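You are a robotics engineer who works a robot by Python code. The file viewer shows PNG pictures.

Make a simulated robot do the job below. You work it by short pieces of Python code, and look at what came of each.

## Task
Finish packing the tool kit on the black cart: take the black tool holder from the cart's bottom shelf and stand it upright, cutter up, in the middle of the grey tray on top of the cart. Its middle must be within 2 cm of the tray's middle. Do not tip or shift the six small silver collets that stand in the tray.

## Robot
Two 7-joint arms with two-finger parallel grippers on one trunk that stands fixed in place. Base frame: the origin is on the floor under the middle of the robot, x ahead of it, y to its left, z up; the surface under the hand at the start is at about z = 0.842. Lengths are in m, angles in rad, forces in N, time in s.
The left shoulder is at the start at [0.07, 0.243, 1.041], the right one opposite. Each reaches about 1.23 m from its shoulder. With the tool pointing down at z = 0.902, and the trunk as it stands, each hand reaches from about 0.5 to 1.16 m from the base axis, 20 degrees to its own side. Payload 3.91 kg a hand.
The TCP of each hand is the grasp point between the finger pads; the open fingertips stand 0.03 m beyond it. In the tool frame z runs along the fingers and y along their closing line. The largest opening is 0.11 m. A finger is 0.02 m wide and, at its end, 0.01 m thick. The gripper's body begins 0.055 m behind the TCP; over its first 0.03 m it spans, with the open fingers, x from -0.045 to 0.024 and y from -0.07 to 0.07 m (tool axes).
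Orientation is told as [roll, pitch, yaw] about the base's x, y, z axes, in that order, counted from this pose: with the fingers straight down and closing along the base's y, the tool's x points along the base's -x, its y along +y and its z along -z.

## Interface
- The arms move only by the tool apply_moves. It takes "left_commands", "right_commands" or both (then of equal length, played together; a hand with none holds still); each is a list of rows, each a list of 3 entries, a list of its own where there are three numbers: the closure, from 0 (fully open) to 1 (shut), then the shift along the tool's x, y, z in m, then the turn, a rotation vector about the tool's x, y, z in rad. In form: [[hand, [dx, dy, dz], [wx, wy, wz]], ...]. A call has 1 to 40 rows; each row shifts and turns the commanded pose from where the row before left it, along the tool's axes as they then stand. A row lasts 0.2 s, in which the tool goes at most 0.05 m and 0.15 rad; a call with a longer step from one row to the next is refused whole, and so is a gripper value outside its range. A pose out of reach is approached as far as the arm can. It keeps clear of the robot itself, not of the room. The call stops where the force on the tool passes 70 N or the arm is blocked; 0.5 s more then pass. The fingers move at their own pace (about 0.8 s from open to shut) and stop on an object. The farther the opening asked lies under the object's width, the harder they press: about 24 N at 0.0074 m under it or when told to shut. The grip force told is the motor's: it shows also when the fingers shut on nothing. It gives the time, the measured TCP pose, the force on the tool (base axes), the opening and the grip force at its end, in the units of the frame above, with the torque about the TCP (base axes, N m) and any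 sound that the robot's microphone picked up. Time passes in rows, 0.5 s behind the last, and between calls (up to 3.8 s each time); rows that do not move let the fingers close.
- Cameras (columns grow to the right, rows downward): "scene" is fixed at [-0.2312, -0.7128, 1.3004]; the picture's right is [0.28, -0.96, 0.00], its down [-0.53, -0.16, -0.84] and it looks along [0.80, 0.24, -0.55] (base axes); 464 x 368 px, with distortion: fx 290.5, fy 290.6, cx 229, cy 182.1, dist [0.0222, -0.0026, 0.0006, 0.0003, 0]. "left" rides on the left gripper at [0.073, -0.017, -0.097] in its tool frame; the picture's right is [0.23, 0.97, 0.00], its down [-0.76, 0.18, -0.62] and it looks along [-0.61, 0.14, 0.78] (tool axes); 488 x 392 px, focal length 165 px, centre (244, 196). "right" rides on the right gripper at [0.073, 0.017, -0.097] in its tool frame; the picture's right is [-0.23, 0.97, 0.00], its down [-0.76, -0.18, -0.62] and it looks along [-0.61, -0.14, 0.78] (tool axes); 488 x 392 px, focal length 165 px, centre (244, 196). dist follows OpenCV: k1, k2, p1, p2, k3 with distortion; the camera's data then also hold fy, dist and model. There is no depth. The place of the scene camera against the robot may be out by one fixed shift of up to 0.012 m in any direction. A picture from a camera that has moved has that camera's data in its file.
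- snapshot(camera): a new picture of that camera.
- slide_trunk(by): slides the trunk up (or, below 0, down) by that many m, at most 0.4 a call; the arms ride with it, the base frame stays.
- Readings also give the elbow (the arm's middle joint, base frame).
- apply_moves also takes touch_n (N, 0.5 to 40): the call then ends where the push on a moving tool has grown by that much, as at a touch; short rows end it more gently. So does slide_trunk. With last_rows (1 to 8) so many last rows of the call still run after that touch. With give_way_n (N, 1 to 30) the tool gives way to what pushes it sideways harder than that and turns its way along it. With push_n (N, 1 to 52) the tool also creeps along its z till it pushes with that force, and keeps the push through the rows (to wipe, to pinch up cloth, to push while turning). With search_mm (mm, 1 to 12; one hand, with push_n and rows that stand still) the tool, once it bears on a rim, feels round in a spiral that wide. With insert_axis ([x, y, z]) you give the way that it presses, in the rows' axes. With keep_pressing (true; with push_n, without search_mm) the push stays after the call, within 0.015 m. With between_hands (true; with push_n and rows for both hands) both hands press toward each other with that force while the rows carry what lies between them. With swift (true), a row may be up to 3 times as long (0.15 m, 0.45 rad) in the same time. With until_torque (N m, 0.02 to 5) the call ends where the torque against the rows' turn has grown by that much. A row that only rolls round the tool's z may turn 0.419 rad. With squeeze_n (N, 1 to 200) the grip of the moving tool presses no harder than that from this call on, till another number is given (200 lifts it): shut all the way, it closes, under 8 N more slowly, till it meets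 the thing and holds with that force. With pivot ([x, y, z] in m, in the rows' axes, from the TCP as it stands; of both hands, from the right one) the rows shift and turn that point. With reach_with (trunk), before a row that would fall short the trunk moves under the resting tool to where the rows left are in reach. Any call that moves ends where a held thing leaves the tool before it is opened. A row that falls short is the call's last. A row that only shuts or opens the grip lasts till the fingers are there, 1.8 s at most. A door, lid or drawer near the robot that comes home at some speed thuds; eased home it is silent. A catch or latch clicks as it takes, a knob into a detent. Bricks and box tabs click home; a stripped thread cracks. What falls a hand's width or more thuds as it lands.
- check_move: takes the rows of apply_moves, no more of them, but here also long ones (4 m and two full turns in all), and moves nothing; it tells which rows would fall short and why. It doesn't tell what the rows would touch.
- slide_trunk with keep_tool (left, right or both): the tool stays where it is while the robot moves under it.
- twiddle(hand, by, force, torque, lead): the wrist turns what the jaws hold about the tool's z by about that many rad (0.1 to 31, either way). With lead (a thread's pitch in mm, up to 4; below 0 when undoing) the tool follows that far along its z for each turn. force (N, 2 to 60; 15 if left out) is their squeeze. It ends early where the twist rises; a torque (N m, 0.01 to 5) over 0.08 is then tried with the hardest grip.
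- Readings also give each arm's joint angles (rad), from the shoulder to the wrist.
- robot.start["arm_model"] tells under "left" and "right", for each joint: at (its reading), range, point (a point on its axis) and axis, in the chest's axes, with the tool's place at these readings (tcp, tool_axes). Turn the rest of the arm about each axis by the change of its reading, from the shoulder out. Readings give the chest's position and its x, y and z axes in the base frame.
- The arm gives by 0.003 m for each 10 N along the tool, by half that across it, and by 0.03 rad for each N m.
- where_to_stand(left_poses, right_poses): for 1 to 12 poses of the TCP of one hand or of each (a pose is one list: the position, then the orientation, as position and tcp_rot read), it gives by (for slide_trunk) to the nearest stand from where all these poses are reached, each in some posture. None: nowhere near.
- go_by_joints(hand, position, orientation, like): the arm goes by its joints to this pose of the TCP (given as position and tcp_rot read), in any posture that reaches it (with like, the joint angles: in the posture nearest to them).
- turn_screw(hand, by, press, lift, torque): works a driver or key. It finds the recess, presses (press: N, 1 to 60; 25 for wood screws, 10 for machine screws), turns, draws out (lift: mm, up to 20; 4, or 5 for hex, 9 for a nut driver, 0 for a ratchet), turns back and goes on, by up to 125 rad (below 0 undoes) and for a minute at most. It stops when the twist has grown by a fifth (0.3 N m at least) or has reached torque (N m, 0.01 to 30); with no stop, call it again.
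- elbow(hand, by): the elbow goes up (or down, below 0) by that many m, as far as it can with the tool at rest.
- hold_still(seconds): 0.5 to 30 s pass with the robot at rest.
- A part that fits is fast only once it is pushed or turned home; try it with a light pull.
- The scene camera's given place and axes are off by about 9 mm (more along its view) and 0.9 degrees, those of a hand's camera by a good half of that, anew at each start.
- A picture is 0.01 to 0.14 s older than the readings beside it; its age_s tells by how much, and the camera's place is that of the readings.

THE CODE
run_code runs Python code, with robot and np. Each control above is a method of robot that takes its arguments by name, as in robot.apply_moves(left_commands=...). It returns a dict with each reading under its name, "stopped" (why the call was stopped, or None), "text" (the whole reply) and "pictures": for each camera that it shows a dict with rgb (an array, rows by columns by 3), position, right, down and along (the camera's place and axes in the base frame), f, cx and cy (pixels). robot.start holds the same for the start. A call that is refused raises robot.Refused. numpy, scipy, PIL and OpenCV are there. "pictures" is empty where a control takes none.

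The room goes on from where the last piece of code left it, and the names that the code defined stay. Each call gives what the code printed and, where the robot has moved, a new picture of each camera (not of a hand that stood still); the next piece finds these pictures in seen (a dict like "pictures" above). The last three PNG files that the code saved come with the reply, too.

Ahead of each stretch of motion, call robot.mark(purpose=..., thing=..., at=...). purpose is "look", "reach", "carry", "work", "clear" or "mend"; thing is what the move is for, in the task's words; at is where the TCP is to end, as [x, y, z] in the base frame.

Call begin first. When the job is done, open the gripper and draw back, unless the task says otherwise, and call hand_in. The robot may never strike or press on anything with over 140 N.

Request:
begin()

```text
The code runs in /workdir/runs/start0.
t: 0.0
left_position: [0.7298, -0.0079, 1.1759]
left_tcp_rot: [0.001, 0.003, 0.001]
left_force: [-0.6, -0.1, -1.0]
left_torque: [-0.02, -0.03, 0.02]
left_finger_gap: 0.1098
left_grip_force: 0.1
left_joint angles: [1.758, 0.4, -1.18, 1.63, -1.358, 2.011, -1.829]
left_elbow: [0.5706, 0.4206, 1.1522]
right_position: [0.5978, -0.6566, 1.1328]
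right_tcp_rot: [-0.001, 0.002, 0.001]
right_force: [0.7, 0.3, 0.4]
right_torque: [0.02, 0.01, -0.01]
right_finger_gap: 0.11
right_grip_force: 0.0
right_joint angles: [0.017, 1.941, 0.215, 1.759, 1.977, -1.71, 0.255]
right_elbow: [0.1044, -0.7448, 1.2446]
trunk travel left (down, up): [-0.486, 0.454]
chest position: [0.0091, -0.0033, 1.0399]
chest axes: [[1.0, 0.0002, -0.0081], [-0.0002, 1.0, 0.0038], [0.0081, -0.0038, 1.0]]
at 0 s; pictures: scene, right, left
```

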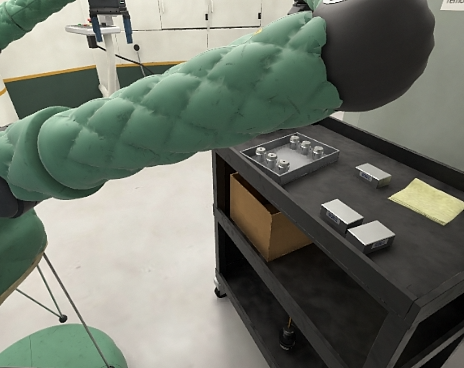

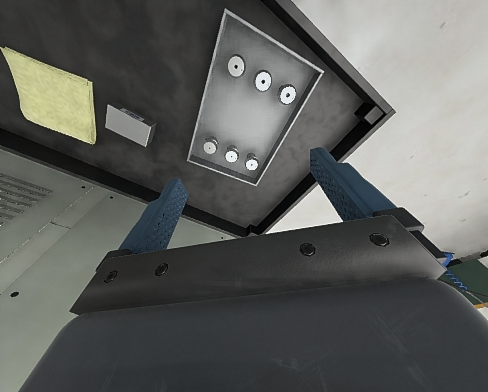

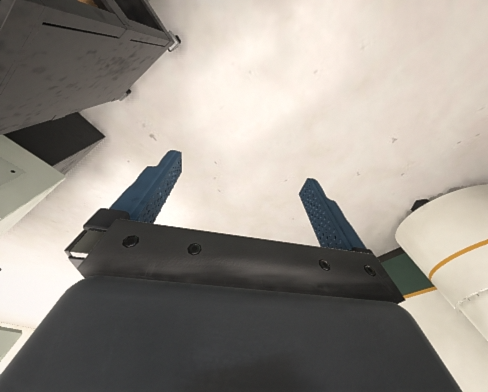

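```python
from PIL import Image
import cv2
S=robot.start
print(S.keys())
for k,p in S['pictures'].items():
    print(k,{a:(b if a!='rgb' else b.shape) for a,b in p.items()})
print(S['arm_model'])
def up(rgb,name,box=None,s=3):
    im=Image.fromarray(rgb)
    if box: im=im.crop(box)
    im=im.resize((im.width*s,im.height*s),Image.BICUBIC); im.save(name)
up(S['pictures']['scene']['rgb'],'a.png')
up(S['pictures']['right']['rgb'],'b.png')
r=S['pictures']['scene']['rgb']
r2=(255*(r/255.)**0.5).astype(np.uint8)
up(r2,'c.png',(200,220,400,368),6)
```

```text
dict_keys(['stopped', 'text', 't', 'left_position', 'left_tcp_rot', 'left_force', 'left_torque', 'left_finger_gap', 'left_grip_force', 'left_joint angles', 'left_elbow', 'right_position', 'right_tcp_rot', 'right_force', 'right_torque', 'right_finger_gap', 'right_grip_force', 'right_joint angles', 'right_elbow', 'trunk travel left (down, up)', 'chest position', 'chest axes', 'pictures', 'arm_model'])
scene {'position': array([-0.2312, -0.7128,  1.3004]), 'right': array([ 0.2846, -0.9586,  0.    ]), 'down': array([-0.5261, -0.1562, -0.836 ]), 'along': array([ 0.8014,  0.2379, -0.5488]), 'f': 290.5, 'cx': 229.0, 'cy': 182.1, 'fy': 290.6, 'dist': array([ 0.0222, -0.0026,  0.0006,  0.0003,  0.    ]), 'model': 'radial', 'age_s': 0.066, 'rgb': (368, 464, 3)}
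right {'position': array([ 0.5254, -0.6413,  1.2309]), 'right': array([ 2.265e-01,  9.740e-01, -5.000e-04]), 'down': array([ 0.7627, -0.177 ,  0.6221]), 'along': array([ 0.6058, -0.1413, -0.783 ]), 'f': 165.3, 'cx': 244.0, 'cy': 196.0, 'age_s': 0.048, 'rgb': (392, 488, 3)}
left {'position': array([ 0.6584, -0.0238,  1.2718]), 'right': array([-0.2272,  0.9738,  0.002 ]), 'down': array([0.7622, 0.1765, 0.6228]), 'along': array([ 0.6062,  0.143 , -0.7823]), 'f': 165.3, 'cx': 244.0, 'cy': 196.0, 'age_s': 0.046, 'rgb': (392, 488, 3)}
{'left': {'at': [1.75824, 0.39951, -1.18037, 1.62961, -1.35752, 2.01114, -1.8298], 'range': [[-1.15192, 2.96706], [-0.40143, 2.56563], [-2.56563, 2.56563], [0.03491, 2.51327], [-2.86234, 2.86234], [-2.00713, 2.00713], [-3.00197, 3.00197]], 'point': [[0.0615, 0.1598, 0.0006], [0.0615, 0.2465, 0.0003], [0.2082, 0.3097, 0.0291], [0.5606, 0.4256, 0.1129], [0.6307, 0.299, 0.1899], [0.7072, 0.0031, 0.3377], [0.708, 0.0027, 0.2827]], 'axis': [[0.0, -1.0, 0.0038], [-0.1943, 0.0038, 0.9809], [-0.9037, -0.3896, -0.1775], [0.3249, -0.354, -0.877], [-0.2253, 0.8716, -0.4353], [0.9665, 0.2564, 0.0132], [-0.0153, 0.0064, 0.9999]], 'slides': [False, False, False, False, False, False, False], 'tcp': [0.7101, 0.0019, 0.1477], 'tool_axes': [[-0.9999, -0.0004, -0.0153], [-0.0003, 1.0, -0.0064], [0.0153, -0.0064, -0.9999]]}, 'right': {'at': [0.01815, 1.9415, 0.21537, 1.75929, 1.97781, -1.71007, 0.25482], 'range': [[-1.15192, 2.96706], [-0.40143, 2.56563], [-2.56563, 2.56563], [0.03491, 2.51327], [-2.86234, 2.86234], [-2.00713, 2.00713], [-3.00197, 3.00197]], 'point': [[0.0615, -0.1519, 0.0018], [0.0615, -0.2385, 0.0022], [0.06, -0.3895, 0.0615], [0.0924, -0.7389, 0.2082], [0.2515, -0.7322, 0.2474], [0.576, -0.6469, 0.299], [0.5769, -0.6473, 0.244]], 'axis': [[0.0, -1.0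, 0.0038], [-0.9997, -0.0001, -0.0264], [-0.0096, -0.9307, 0.3656], [-0.2376, 0.3573, 0.9033], [0.9559, 0.2512, 0.152], [0.2525, -0.9675, 0.0109], [0.0156, -0.0072, -0.9999]], 'slides': [False, False, False, False, False, False, False], 'tcp': [0.579, -0.6483, 0.1091], 'tool_axes': [[-0.9999, -0.0005, -0.0156], [-0.0004, 1.0, -0.0072], [0.0156, -0.0072, -0.9999]]}}
at 0 s; pictures: a.png, b.png, c.png
```

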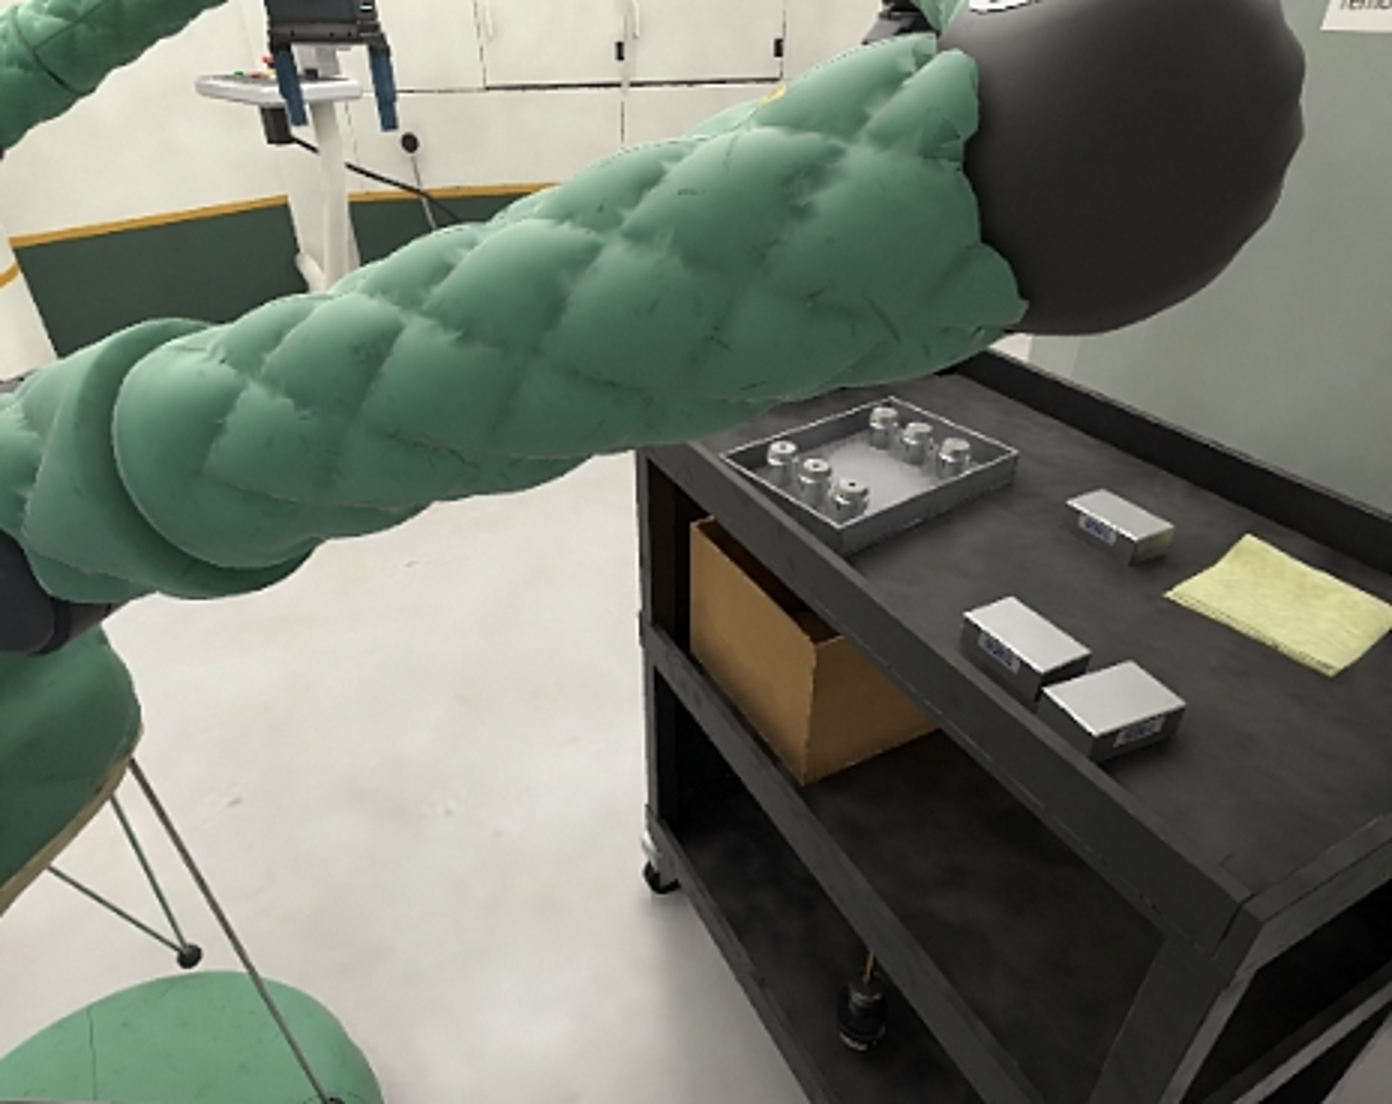

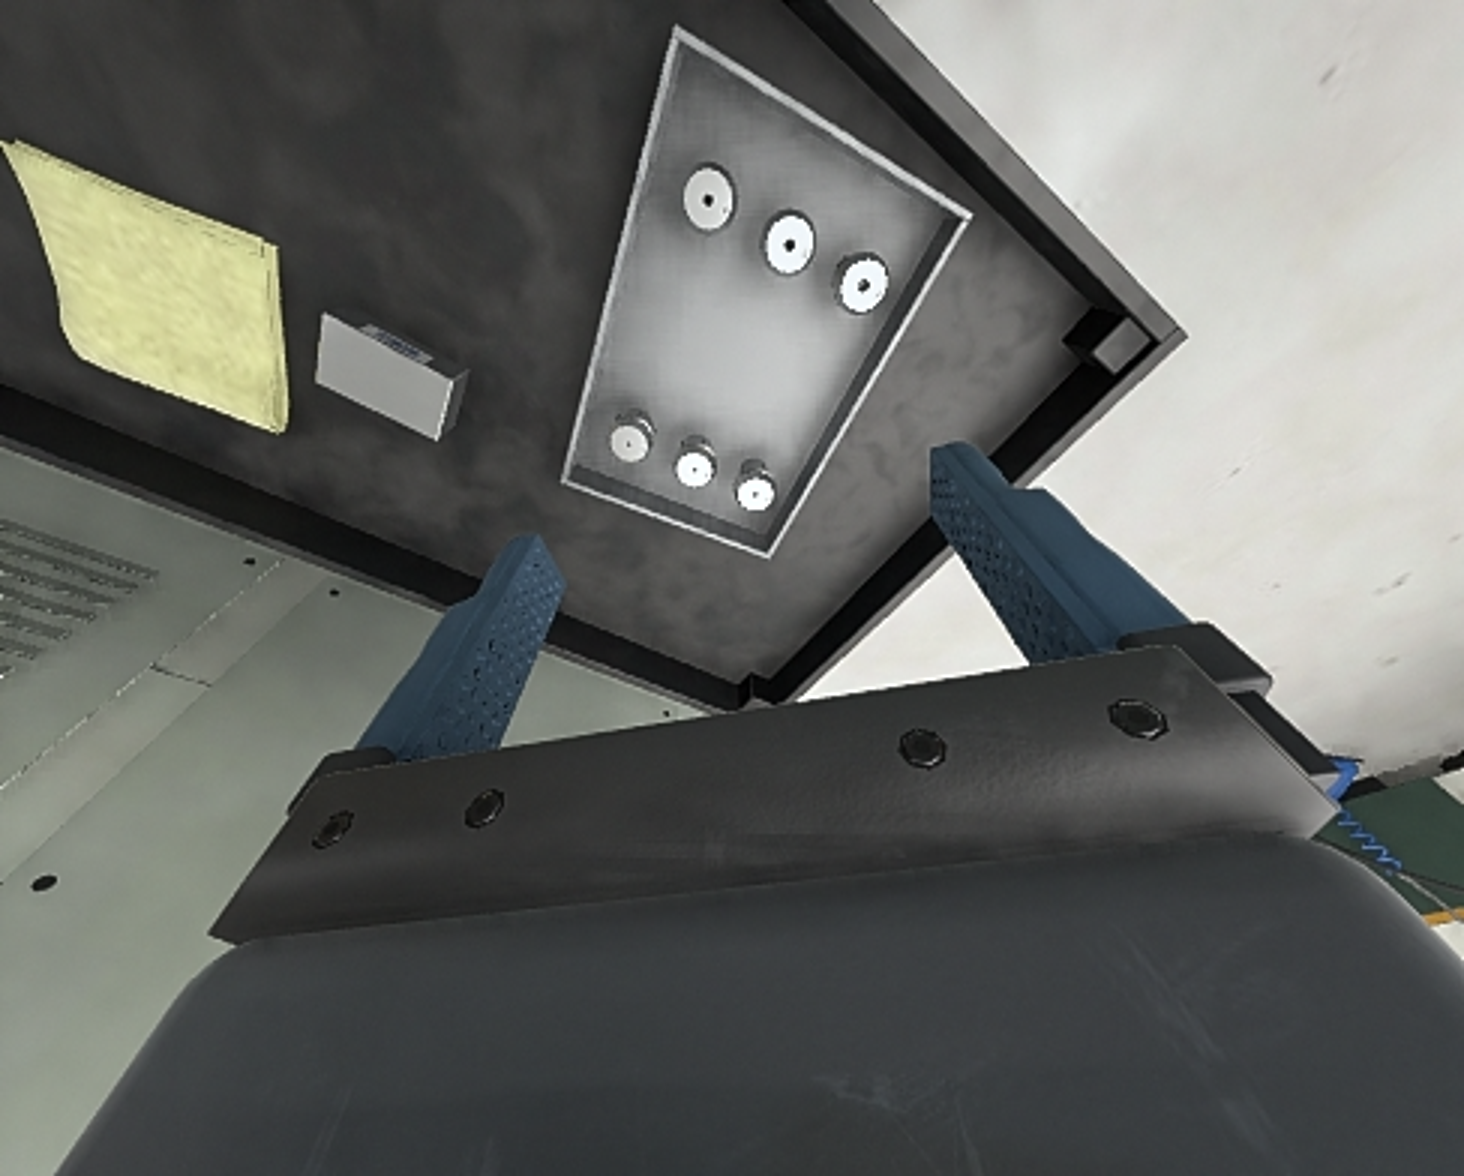

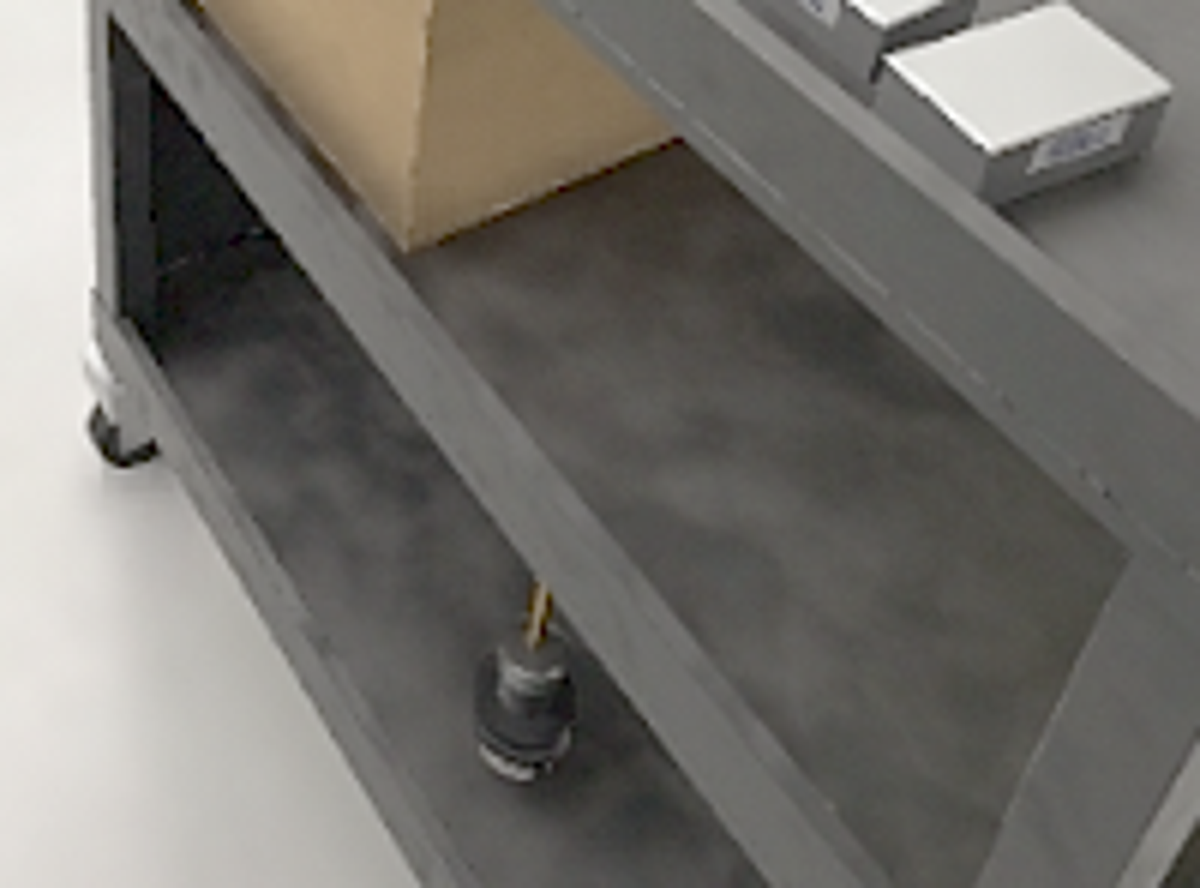

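```python
def ray(p,u,v):
    if 'dist' in p:
        K=np.array([[p['f'],0,p['cx']],[0,p.get('fy',p['f']),p['cy']],[0,0,1]])
        x,y=cv2.undistortPoints(np.array([[[u,v]]],float),K,np.array(p['dist']))[0,0]
    else:
        x=(u-p['cx'])/p['f'];y=(v-p['cy'])/p['f']
    d=np.array(p['along'])+x*np.array(p['right'])+y*np.array(p['down'])
    return np.array(p['position']),d/np.linalg.norm(d)
def atz(p,u,v,z):
    o,d=ray(p,u,v);return o+d*(z-o[2])/d[2]
def tri(rs):
    A=np.zeros((3,3));b=np.zeros(3)
    for o,d in rs:
        M=np.eye(3)-np.outer(d,d);A+=M;b+=M@o
    x=np.linalg.solve(A,b)
    return x,[float(np.linalg.norm(np.cross(x-o,d))) for o,d in rs]
def proj(p,X):
    q=np.array(X)-p['position']
    x=q@p['right']/(q@p['along']);y=q@p['down']/(q@p['along'])
    if 'dist' in p:
        k1,k2,p1,p2,k3=p['dist'];r2=x*x+y*y;s=1+k1*r2+k2*r2*r2
        x,y=x*s+2*p1*x*y+p2*(r2+2*x*x),y*s+p1*(r2+2*y*y)+2*p2*x*y
    return np.array([p['cx']+p['f']*x,p['cy']+p.get('fy',p['f'])*y])
np.set_printoptions(precision=4,suppress=True)
sc0=S['pictures']['scene'];r0=S['pictures']['right'];l0=S['pictures']['left']
f3=lambda a:((a[0]+.5)/3-.5,(a[1]+.5)/3-.5)
pairs={'t1':((840,528),(677,27)),'t2':((722,456),(971,214)),'t3':((891,398),(769,556)),'t4':((1018,452),(562,482)),
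'c1':((851,485),(708,200)),'c2':((815,465),(790,245)),'c3':((783,447),(864,286)),'c4':((955,443),(629,443)),'c5':((918,427),(694,469)),'c6':((884,412),(756,494))}
for k,(a,b) in pairs.items():
    print(k,*tri([ray(sc0,*f3(a)),ray(r0,*f3(b))]))
for n,px in dict(corner=(1187,335),edge=(876,0),far=(790,703),far2=(0,445),far3=(450,612)).items():
    print(n,[atz(r0,*f3(px),z) for z in (0.842,0.87,0.885)])
for n,px in dict(corner=(1250,902),e1=(690,445),e2=(1392,818),e3=(990,348),e4=(1392,545)).items():
    print(n,[atz(sc0,*f3(px),z) for z in (0.842,0.87,0.885)])
print('wheel',atz(sc0,*f3((660,893)),0))
for z in (0.1,0.15,0.2,0.25): print(z,atz(sc0,*f3((860,1035)),z))
up((255*(l0['rgb']/255.)**0.7).astype(np.uint8),'a.png',(0,0,244,196),5)
up(r2,'b.png',(190,130,464,368),5)
```

```text
t1 [ 0.4578 -0.6534  0.8769] [4.565830520801174e-05, 4.5658305208230646e-05]
t2 [ 0.5642 -0.5129  0.8779] [0.0010982585711267654, 0.0010982585711268604]
t3 [ 0.7725 -0.6679  0.8748] [0.0011807329505263602, 0.001180732950526236]
t4 [ 0.6663 -0.8118  0.8751] [0.00019613060659589554, 0.0001961306065955896]
c1 [ 0.5243 -0.6544  0.8863] [0.0008516855787890698, 0.0008516855787887975]
c2 [ 0.5545 -0.6141  0.8867] [0.0007662655417029648, 0.0007662655417028338]
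c3 [ 0.5844 -0.5747  0.8869] [0.0002649795526102058, 0.0002649795526103359]
c4 [ 0.6442 -0.746   0.8871] [0.0002827195932850161, 0.0002827195932848174]
c5 [ 0.6742 -0.706   0.8866] [0.0001494068290769017, 0.00014940682907706128]
c6 [ 0.7055 -0.6658  0.8856] [0.0006555924574083914, 0.0006555924574084357]
corner [array([ 0.6745, -0.3445,  0.842 ]), array([ 0.6638, -0.3659,  0.87  ]), array([ 0.658 , -0.3773,  0.885 ])]
edge [array([ 0.4654, -0.5519,  0.842 ]), array([ 0.4697, -0.5584,  0.87  ]), array([ 0.472 , -0.5618,  0.885 ])]
far [array([ 1.0158, -0.6839,  0.842 ]), array([ 0.9805, -0.6808,  0.87  ]), array([ 0.9616, -0.6791,  0.885 ])]
far2 [array([ 0.5454, -1.2591,  0.842 ]), array([ 0.544 , -1.2146,  0.87  ]), array([ 0.5432, -1.1908,  0.885 ])]
far3 [array([ 0.7895, -1.0052,  0.842 ]), array([ 0.7705, -0.979 ,  0.87  ]), array([ 0.7603, -0.9649,  0.885 ])]
corner [array([ 0.1686, -0.9383,  0.842 ]), array([ 0.1442, -0.9245,  0.87  ]), array([ 0.1311, -0.9172,  0.885 ])]
e1 [array([ 0.6473, -0.4544,  0.842 ]), array([ 0.5937, -0.4702,  0.87  ]), array([ 0.5649, -0.4787,  0.885 ])]
e2 [array([ 0.2631, -1.0389,  0.842 ]), array([ 0.2329, -1.019 ,  0.87  ]), array([ 0.2168, -1.0084,  0.885 ])]
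e3 [array([ 1.0732, -0.7863,  0.842 ]), array([ 0.9935, -0.7818,  0.87  ]), array([ 0.9508, -0.7794,  0.885 ])]
e4 [array([ 0.6328, -1.1537,  0.842 ]), array([ 0.5801, -1.1268,  0.87  ]), array([ 0.5518, -1.1124,  0.885 ])]
wheel [ 0.6336 -0.4066  0.    ]
0.1 [ 0.439  -0.7558  0.1   ]
0.15 [ 0.411 -0.754  0.15 ]
0.2 [ 0.3831 -0.7523  0.2   ]
0.25 [ 0.3552 -0.7505  0.25  ]
at 0 s; pictures: a.png, b.png
```

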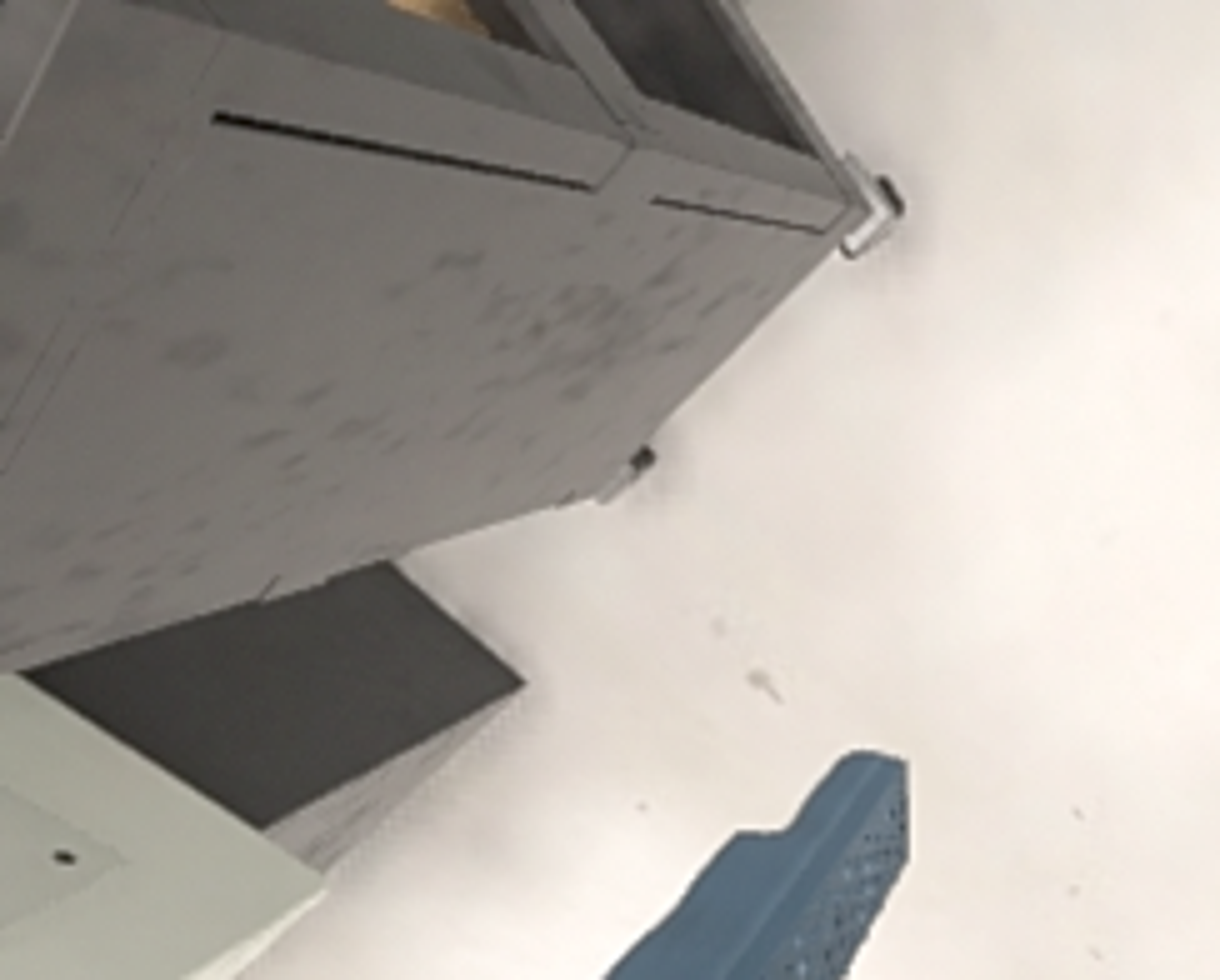

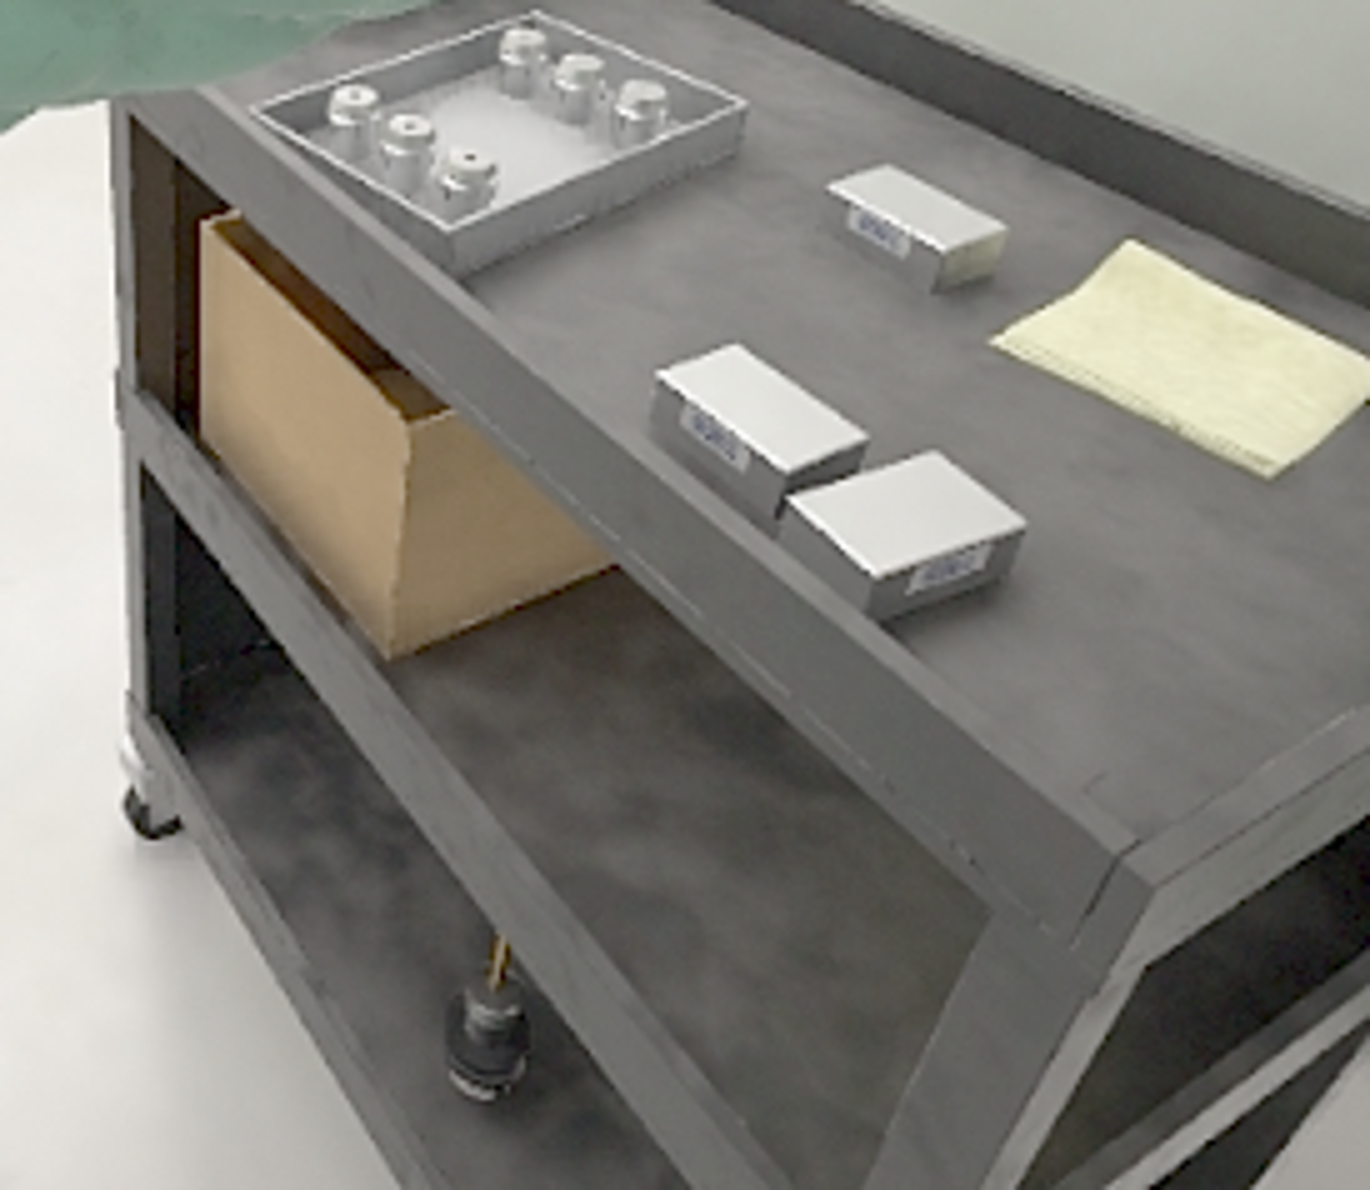

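```python
f5=lambda a:(190+(a[0]+.5)/5-.5,130+(a[1]+.5)/5-.5)
for z in (0.87,0.875,0.88,0.885):
    A=atz(r0,*f3((1187,335)),z);A2=atz(r0,*f3((876,0)),z)
    B=atz(sc0,*f5((1152,885)),z);B2=atz(sc0,*f5((200,92)),z)
    e=(B-B2)/np.linalg.norm(B-B2)
    print(z,A,A2,B,B2,np.cross(e,A-B)[2],np.cross(e,A2-B)[2],np.degrees(np.arctan2(e[1],e[0])),np.degrees(np.arctan2((A2-A)[1],(A2-A)[0])))
z=0.88
A=atz(r0,*f3((1187,335)),z);B=atz(sc0,*f5((1152,885)),z)
e=(B-A)/np.linalg.norm(B-A); n=np.array([-e[1],e[0],0]) 
print(e,n,np.linalg.norm(B-A))
def onplane(p,uv,off=0):
    o,d=ray(p,*uv);t=((A-o)@n+off)/(d@n);X=o+t*d
    return X,round(float((X-A)@e),3)
for k,px in dict(toplow=(990,905),toplow2=(130,112),mid_top=(140,390),mid_low=(142,460),mid_top2=(770,1185),mid_top2in=(800,1185),mid_low2=(690,1185),mid_low3=(495,930),bot_top=(150,712),bot_top2=(440,1185),bot_low=(410,1185),bot_low2=(185,830),post=(862,1185)).items():
    print(k,*onplane(sc0,f5(px)))
for z in (0.12,0.14,0.16,0.18,0.2):
    X=atz(sc0,*f5((486,1075)),z);print(X,(X-A)@e,(X-A)@n)
up(r2,'b.png',(270,305,310,360),20)
```

```text
0.87 [ 0.6638 -0.3659  0.87  ] [ 0.4697 -0.5584  0.87  ] [ 0.1332 -0.9275  0.87  ] [ 0.5936 -0.47    0.87  ] -0.024398083902198275 -0.02464317580929465 -135.1781549299538 -135.22953680007075
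0.875 [ 0.6618 -0.3697  0.875 ] [ 0.4705 -0.5595  0.875 ] [ 0.129 -0.925  0.875] [ 0.584  -0.4728  0.875 ] -0.018289197642002264 -0.018530893983746882 -135.1781549299538 -135.22953680007078
0.88 [ 0.6599 -0.3735  0.88  ] [ 0.4713 -0.5607  0.88  ] [ 0.1248 -0.9225  0.88  ] [ 0.5744 -0.4756  0.88  ] -0.012180311381806419 -0.012418612158199116 -135.1781549299538 -135.22953680007075
0.885 [ 0.658  -0.3773  0.885 ] [ 0.472  -0.5618  0.885 ] [ 0.1205 -0.92    0.885 ] [ 0.5648 -0.4785  0.885 ] -0.006071425121610408 -0.00630633033265135 -135.1781549299538 -135.22953680007078
[-0.698  -0.7161  0.    ] [ 0.7161 -0.698   0.    ] 0.7666648035790612
toplow [ 0.1506 -0.896   0.819 ] 0.73
toplow2 [ 0.6244 -0.41    0.8312] 0.051
mid_top [ 0.6217 -0.4127  0.5873] 0.055
mid_low [ 0.6216 -0.4128  0.515 ] 0.055
mid_top2 [ 0.1718 -0.8743  0.5582] 0.699
mid_top2in [ 0.1638 -0.8825  0.5803] 0.711
mid_low2 [ 0.1958 -0.8496  0.4918] 0.665
mid_low3 [ 0.3049 -0.7377  0.495 ] 0.509
bot_top [ 0.6198 -0.4146  0.2104] 0.057
bot_top2 [ 0.3099 -0.7326  0.178 ] 0.501
bot_low [ 0.3298 -0.7121  0.1232] 0.473
bot_low2 [ 0.5734 -0.4623  0.1173] 0.124
post [ 0.1486 -0.898   0.6221] 0.732
[ 0.4286 -0.7569  0.12  ] 0.4359931783101561 0.10193035715395854
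[ 0.4174 -0.7561  0.14  ] 0.44326160018056066 0.0934040583881678
[ 0.4062 -0.7554  0.16  ] 0.4505300220509654 0.084877759622377
[ 0.395  -0.7546  0.18  ] 0.45779844392136987 0.07635146085658635
[ 0.3839 -0.7539  0.2   ] 0.4650668657917744 0.06782516209079546
at 0 s; pictures: b.png
```

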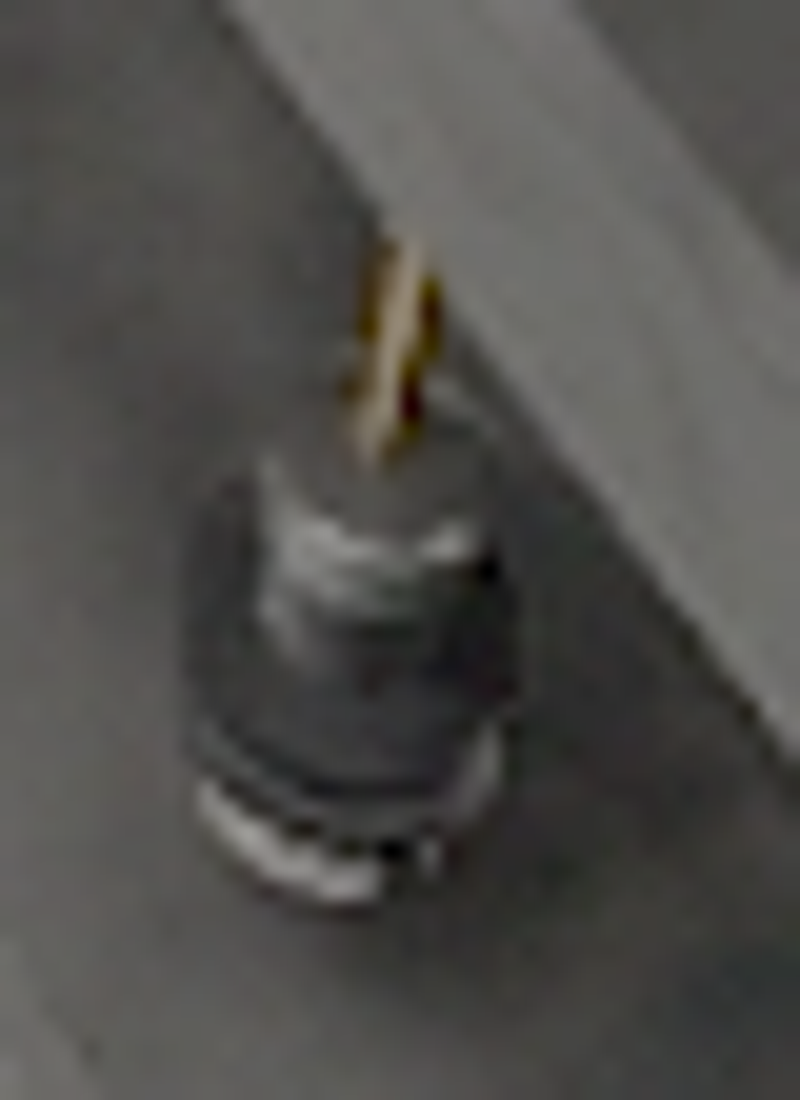

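```python
z=0.889
A=atz(r0,*f3((1187,335)),z);B=atz(sc0,*f5((1152,885)),z)
e=(B-A)/np.linalg.norm(B-A); n=np.array([-e[1],e[0],0]) 
print(A,B,e,n,np.linalg.norm(B-A))
for k,px in dict(toplow=(990,905),toplow2=(130,112),mid_top=(140,390),mid_low=(142,460),mid_top2=(770,1185),mid_top2in=(800,1185),mid_low2=(690,1185),mid_low3=(495,930),bot_top=(150,712),bot_top2=(440,1185),bot_low=(410,1185),bot_low2=(185,830),post=(862,1185)).items():
    print(k,*onplane(sc0,f5(px)))
f20=lambda a:(270+(a[0]+.5)/20-.5,305+(a[1]+.5)/20-.5)
for z in (0.12,0.14,0.16,0.18,0.2):
    X=atz(sc0,*f20((335,775)),z);print(X,(X-A)@e,(X-A)@n)
    for nm,px in dict(fl=(352,640),nut=(378,455),tip=(410,240)).items():
        o,d=ray(sc0,*f20(px));t=np.linalg.norm((X-o)[:2])/np.linalg.norm(d[:2]);print('   ',nm,o+t*d, (t*d@sc0['along'])/290.5/20*np.array([335,230]))
up(r2,'b.png',(205,255,325,368),10)
print(robot.where_to_stand.__doc__)
```

```text
[ 0.6565 -0.3804  0.889 ] [ 0.1172 -0.918   0.889 ] [-0.7082 -0.706   0.    ] [ 0.706  -0.7082  0.    ] 0.7615210115615879
toplow [ 0.1429 -0.8923  0.8287] 0.725
toplow2 [ 0.6281 -0.4086  0.8291] 0.04
mid_top [ 0.6253 -0.4114  0.5843] 0.044
mid_low [ 0.6252 -0.4116  0.5117] 0.044
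mid_top2 [ 0.1641 -0.8712  0.5723] 0.695
mid_top2in [ 0.1561 -0.8792  0.5943] 0.707
mid_low2 [ 0.1882 -0.8472  0.5062] 0.661
mid_low3 [ 0.2983 -0.7374  0.5048] 0.506
bot_top [ 0.6233 -0.4134  0.2059] 0.047
bot_top2 [ 0.3034 -0.7324  0.1915] 0.499
bot_low [ 0.3237 -0.7121  0.1361] 0.47
bot_low2 [ 0.5747 -0.4619  0.1153] 0.115
post [ 0.141  -0.8943  0.6358] 0.728
[ 0.4332 -0.7542  0.12  ] 0.4220853430959524 0.10711442815693793
    fl [ 0.4333 -0.7526  0.1677] [0.066  0.0453]
    nut [ 0.4334 -0.7508  0.2302] [0.0641 0.044 ]
    tip [ 0.4335 -0.7493  0.2986] [0.0619 0.0425]
[ 0.4219 -0.7535  0.14  ] 0.42956179356058133 0.09866989919098866
    fl [ 0.422  -0.7519  0.1869] [0.0649 0.0445]
    nut [ 0.4221 -0.7502  0.2483] [0.063  0.0432]
    tip [ 0.4222 -0.7486  0.3155] [0.0609 0.0418]
[ 0.4107 -0.7528  0.16  ] 0.4370382440252102 0.09022537022503944
    fl [ 0.4108 -0.7512  0.2061] [0.0638 0.0438]
    nut [ 0.4109 -0.7496  0.2664] [0.0619 0.0425]
    tip [ 0.4109 -0.748   0.3325] [0.0598 0.0411]
[ 0.3994 -0.7521  0.18  ] 0.44451469448983916 0.08178084125909017
    fl [ 0.3995 -0.7505  0.2253] [0.0626 0.043 ]
    nut [ 0.3996 -0.7489  0.2846] [0.0608 0.0417]
    tip [ 0.3997 -0.7474  0.3495] [0.0588 0.0403]
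[ 0.3881 -0.7514  0.2   ] 0.4519911449544679 0.07333631229314107
    fl [ 0.3882 -0.7499  0.2445] [0.0615 0.0422]
    nut [ 0.3883 -0.7483  0.3027] [0.0597 0.041 ]
    tip [ 0.3884 -0.7468  0.3665] [0.0577 0.0396]
None
at 0 s; pictures: b.png
```

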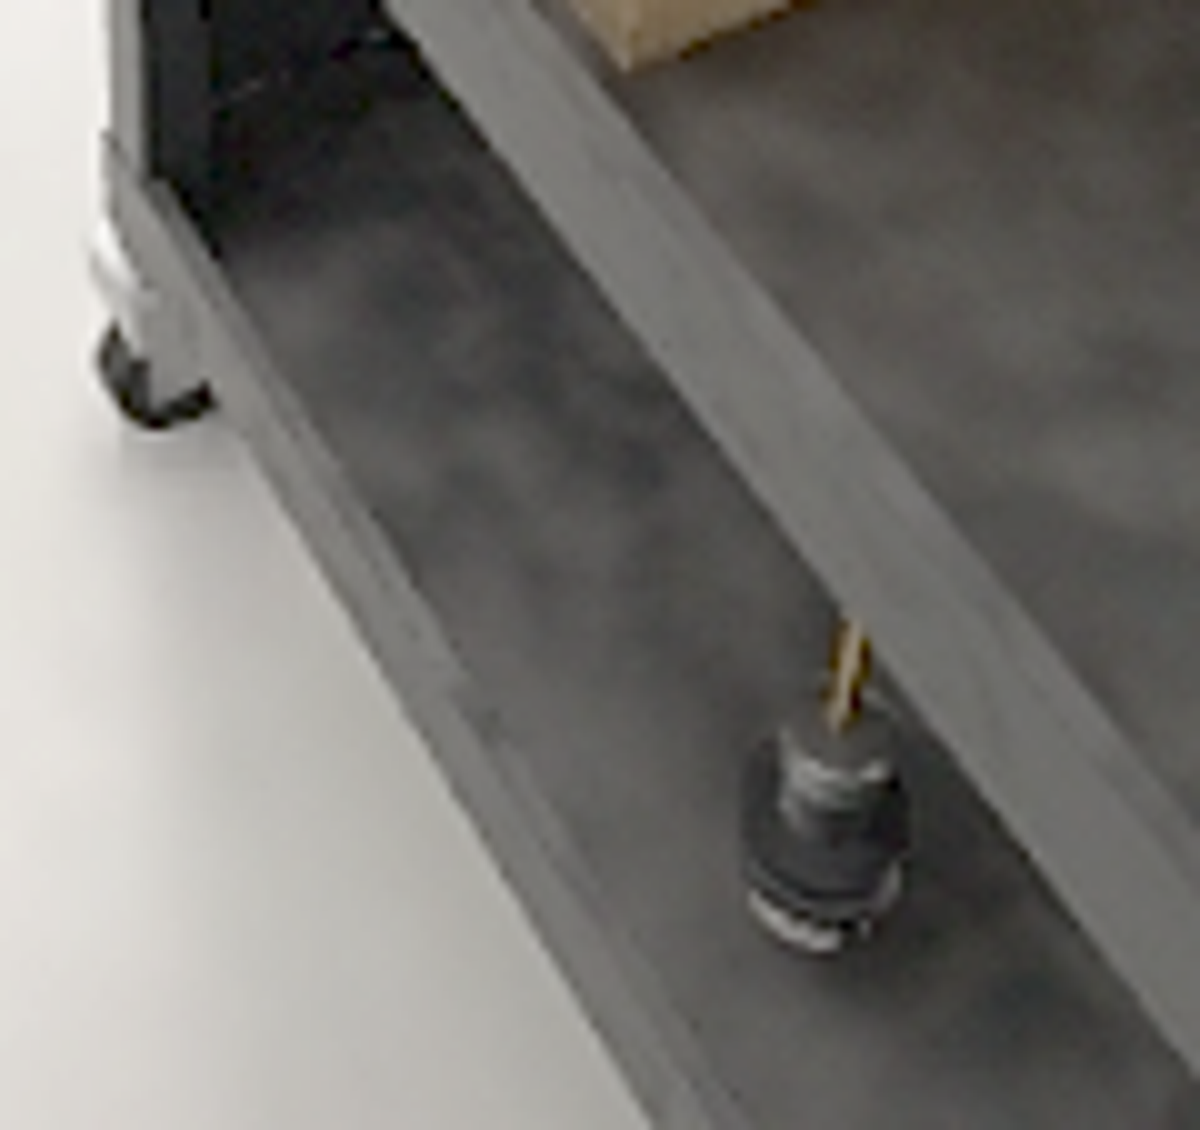

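```python
from scipy.spatial.transform import Rotation as Rot, Slerp
for px in [(190,955),(335,1100),(135,760),(380,1090),(220,972)]:
    print(px,[atz(sc0,*f3(px),z) for z in (0,0.3,0.5,0.7)])
R0=np.diag([-1.,1,-1])
def Rof(rpy): return Rot.from_euler('xyz',rpy).as_matrix()@R0
def rpyof(R): return Rot.from_matrix(R@R0.T).as_euler('xyz')
def toolR(yaw,down,camup=False):
    R=Rof([0,-(np.pi/2-np.radians(down)),np.radians(yaw)])
    return R@np.diag([-1.,-1,1]) if camup else R
M=S['arm_model']['right']
def fk(q,cp,ca):
    T=np.eye(4);pts=[];axs=[]
    C=np.eye(4);C[:3,:3]=np.array(ca).T;C[:3,3]=cp
    T=C.copy()
    for i in range(7):
        p=np.array(M['point'][i]);a=np.array(M['axis'][i]);a=a/np.linalg.norm(a)
        pts.append(T[:3,:3]@p+T[:3,3]);axs.append(T[:3,:3]@a)
        R=Rot.from_rotvec(a*(q[i]-M['at'][i])).as_matrix()
        D=np.eye(4);D[:3,:3]=R;D[:3,3]=p-R@p
        T=T@D
    return T[:3,:3]@np.array(M['tcp'])+T[:3,3],T[:3,:3]@np.array(M['tool_axes']).T,np.array(pts),np.array(axs)
q0=np.array(S['right_joint angles']);cp0=np.array(S['chest position']);ca0=S['chest axes']
print(fk(q0,cp0,ca0))
for cu in (False,True):
    R=toolR(-45,32,cu)
    print(cu,rpyof(R))
    for P in ([0.40,-0.752,0.25],[0.615,-0.661,0.92],[0.30,-0.62,0.98]):
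        print(robot.where_to_stand(right_poses=[list(P)+list(rpyof(R))])['text'])
def rows_from(poses,p,R,g):
    rows=[]
    for i,(P,Q) in enumerate(poses):
        gi=g[i] if hasattr(g,'__len__') else g
        rows.append([float(gi),list(map(float,R.T@(np.array(P)-p))),list(map(float,Rot.from_matrix(R.T@Q).as_rotvec()))]);p=np.array(P);R=Q
    return rows
p0=np.array(S['right_position']);Rs=Rof(S['right_tcp_rot'])
R=toolR(-45,32)
print(robot.check_move(right_commands=rows_from([([0.36,-0.52,1.0],toolR(-25,80)),([0.31,-0.6,0.6],toolR(-45,55)),([0.29,-0.64,0.34],R),([0.40,-0.752,0.25],R)],p0,Rs,0)))
```

```text
(190, 955) [array([0.3215, 0.2711, 0.    ]), array([0.194 , 0.0441, 0.3   ]), array([ 0.109 , -0.1072,  0.5   ]), array([ 0.024 , -0.2585,  0.7   ])]
(335, 1100) [array([ 0.203 , -0.0774,  0.    ]), array([ 0.1028, -0.224 ,  0.3   ]), array([ 0.0361, -0.3217,  0.5   ]), array([-0.0307, -0.4194,  0.7   ])]
(135, 760) [array([0.6271, 0.6781, 0.    ]), array([0.4291, 0.3573, 0.3   ]), array([0.2971, 0.1433, 0.5   ]), array([ 0.1651, -0.0706,  0.7   ])]
(380, 1090) [array([ 0.2312, -0.1294,  0.    ]), array([ 0.1245, -0.264 ,  0.3   ]), array([ 0.0534, -0.3537,  0.5   ]), array([-0.0177, -0.4435,  0.7   ])]
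(220, 972) [array([0.3112, 0.2057, 0.    ]), array([ 0.1861, -0.0062,  0.3   ]), array([ 0.1027, -0.1474,  0.5   ]), array([ 0.0192, -0.2887,  0.7   ])]
(array([ 0.5893, -0.6523,  1.1409]), array([[-1.    ,  0.    ,  0.0064],
       [ 0.    ,  1.    , -0.0036],
       [-0.0064, -0.0036, -1.0001]]), array([[ 0.0706, -0.1552,  1.0406],
       [ 0.0707, -0.2418,  1.0407],
       [ 0.0697, -0.3931,  1.0994],
       [ 0.1036, -0.7431,  1.2442],
       [ 0.263 , -0.7366,  1.282 ],
       [ 0.588 , -0.6516,  1.3309],
       [ 0.5884, -0.6518,  1.2758]]), array([[ 0.0002, -1.    ,  0.    ],
       [-0.9999, -0.0002, -0.0172],
       [-0.006 , -0.9323,  0.3617],
       [-0.2289,  0.3534,  0.9071],
       [ 0.9574,  0.2504,  0.144 ],
       [ 0.2523, -0.9677,  0.0051],
       [ 0.0064, -0.0036, -1.    ]]))
False [ 0.     -1.0123 -0.7854]
by: 0.0
by: 0.0
by: -0.3
True [0.     1.0123 2.3562]
by: 0.0
by: 0.0
by: -0.3
{'stopped': None, 'text': 'right hand would fall short: row 2, 3, 4 (row 2: joint 4 at its end (1 is at the shoulder); short by 0.404 m and 0.541 rad; another posture of the arm reaches the last pose; with reach_with the robot looks for a place from which the rows are in reach)', 'right hand would fall short': 'row 2, 3, 4 (row 2: joint 4 at its end (1 is at the shoulder); short by 0.404 m and 0.541 rad; another posture of the arm reaches the last pose; with reach_with the robot looks for a place from which the rows are in reach)', 'pictures': {}}
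at 0 s; pictures: scene
```

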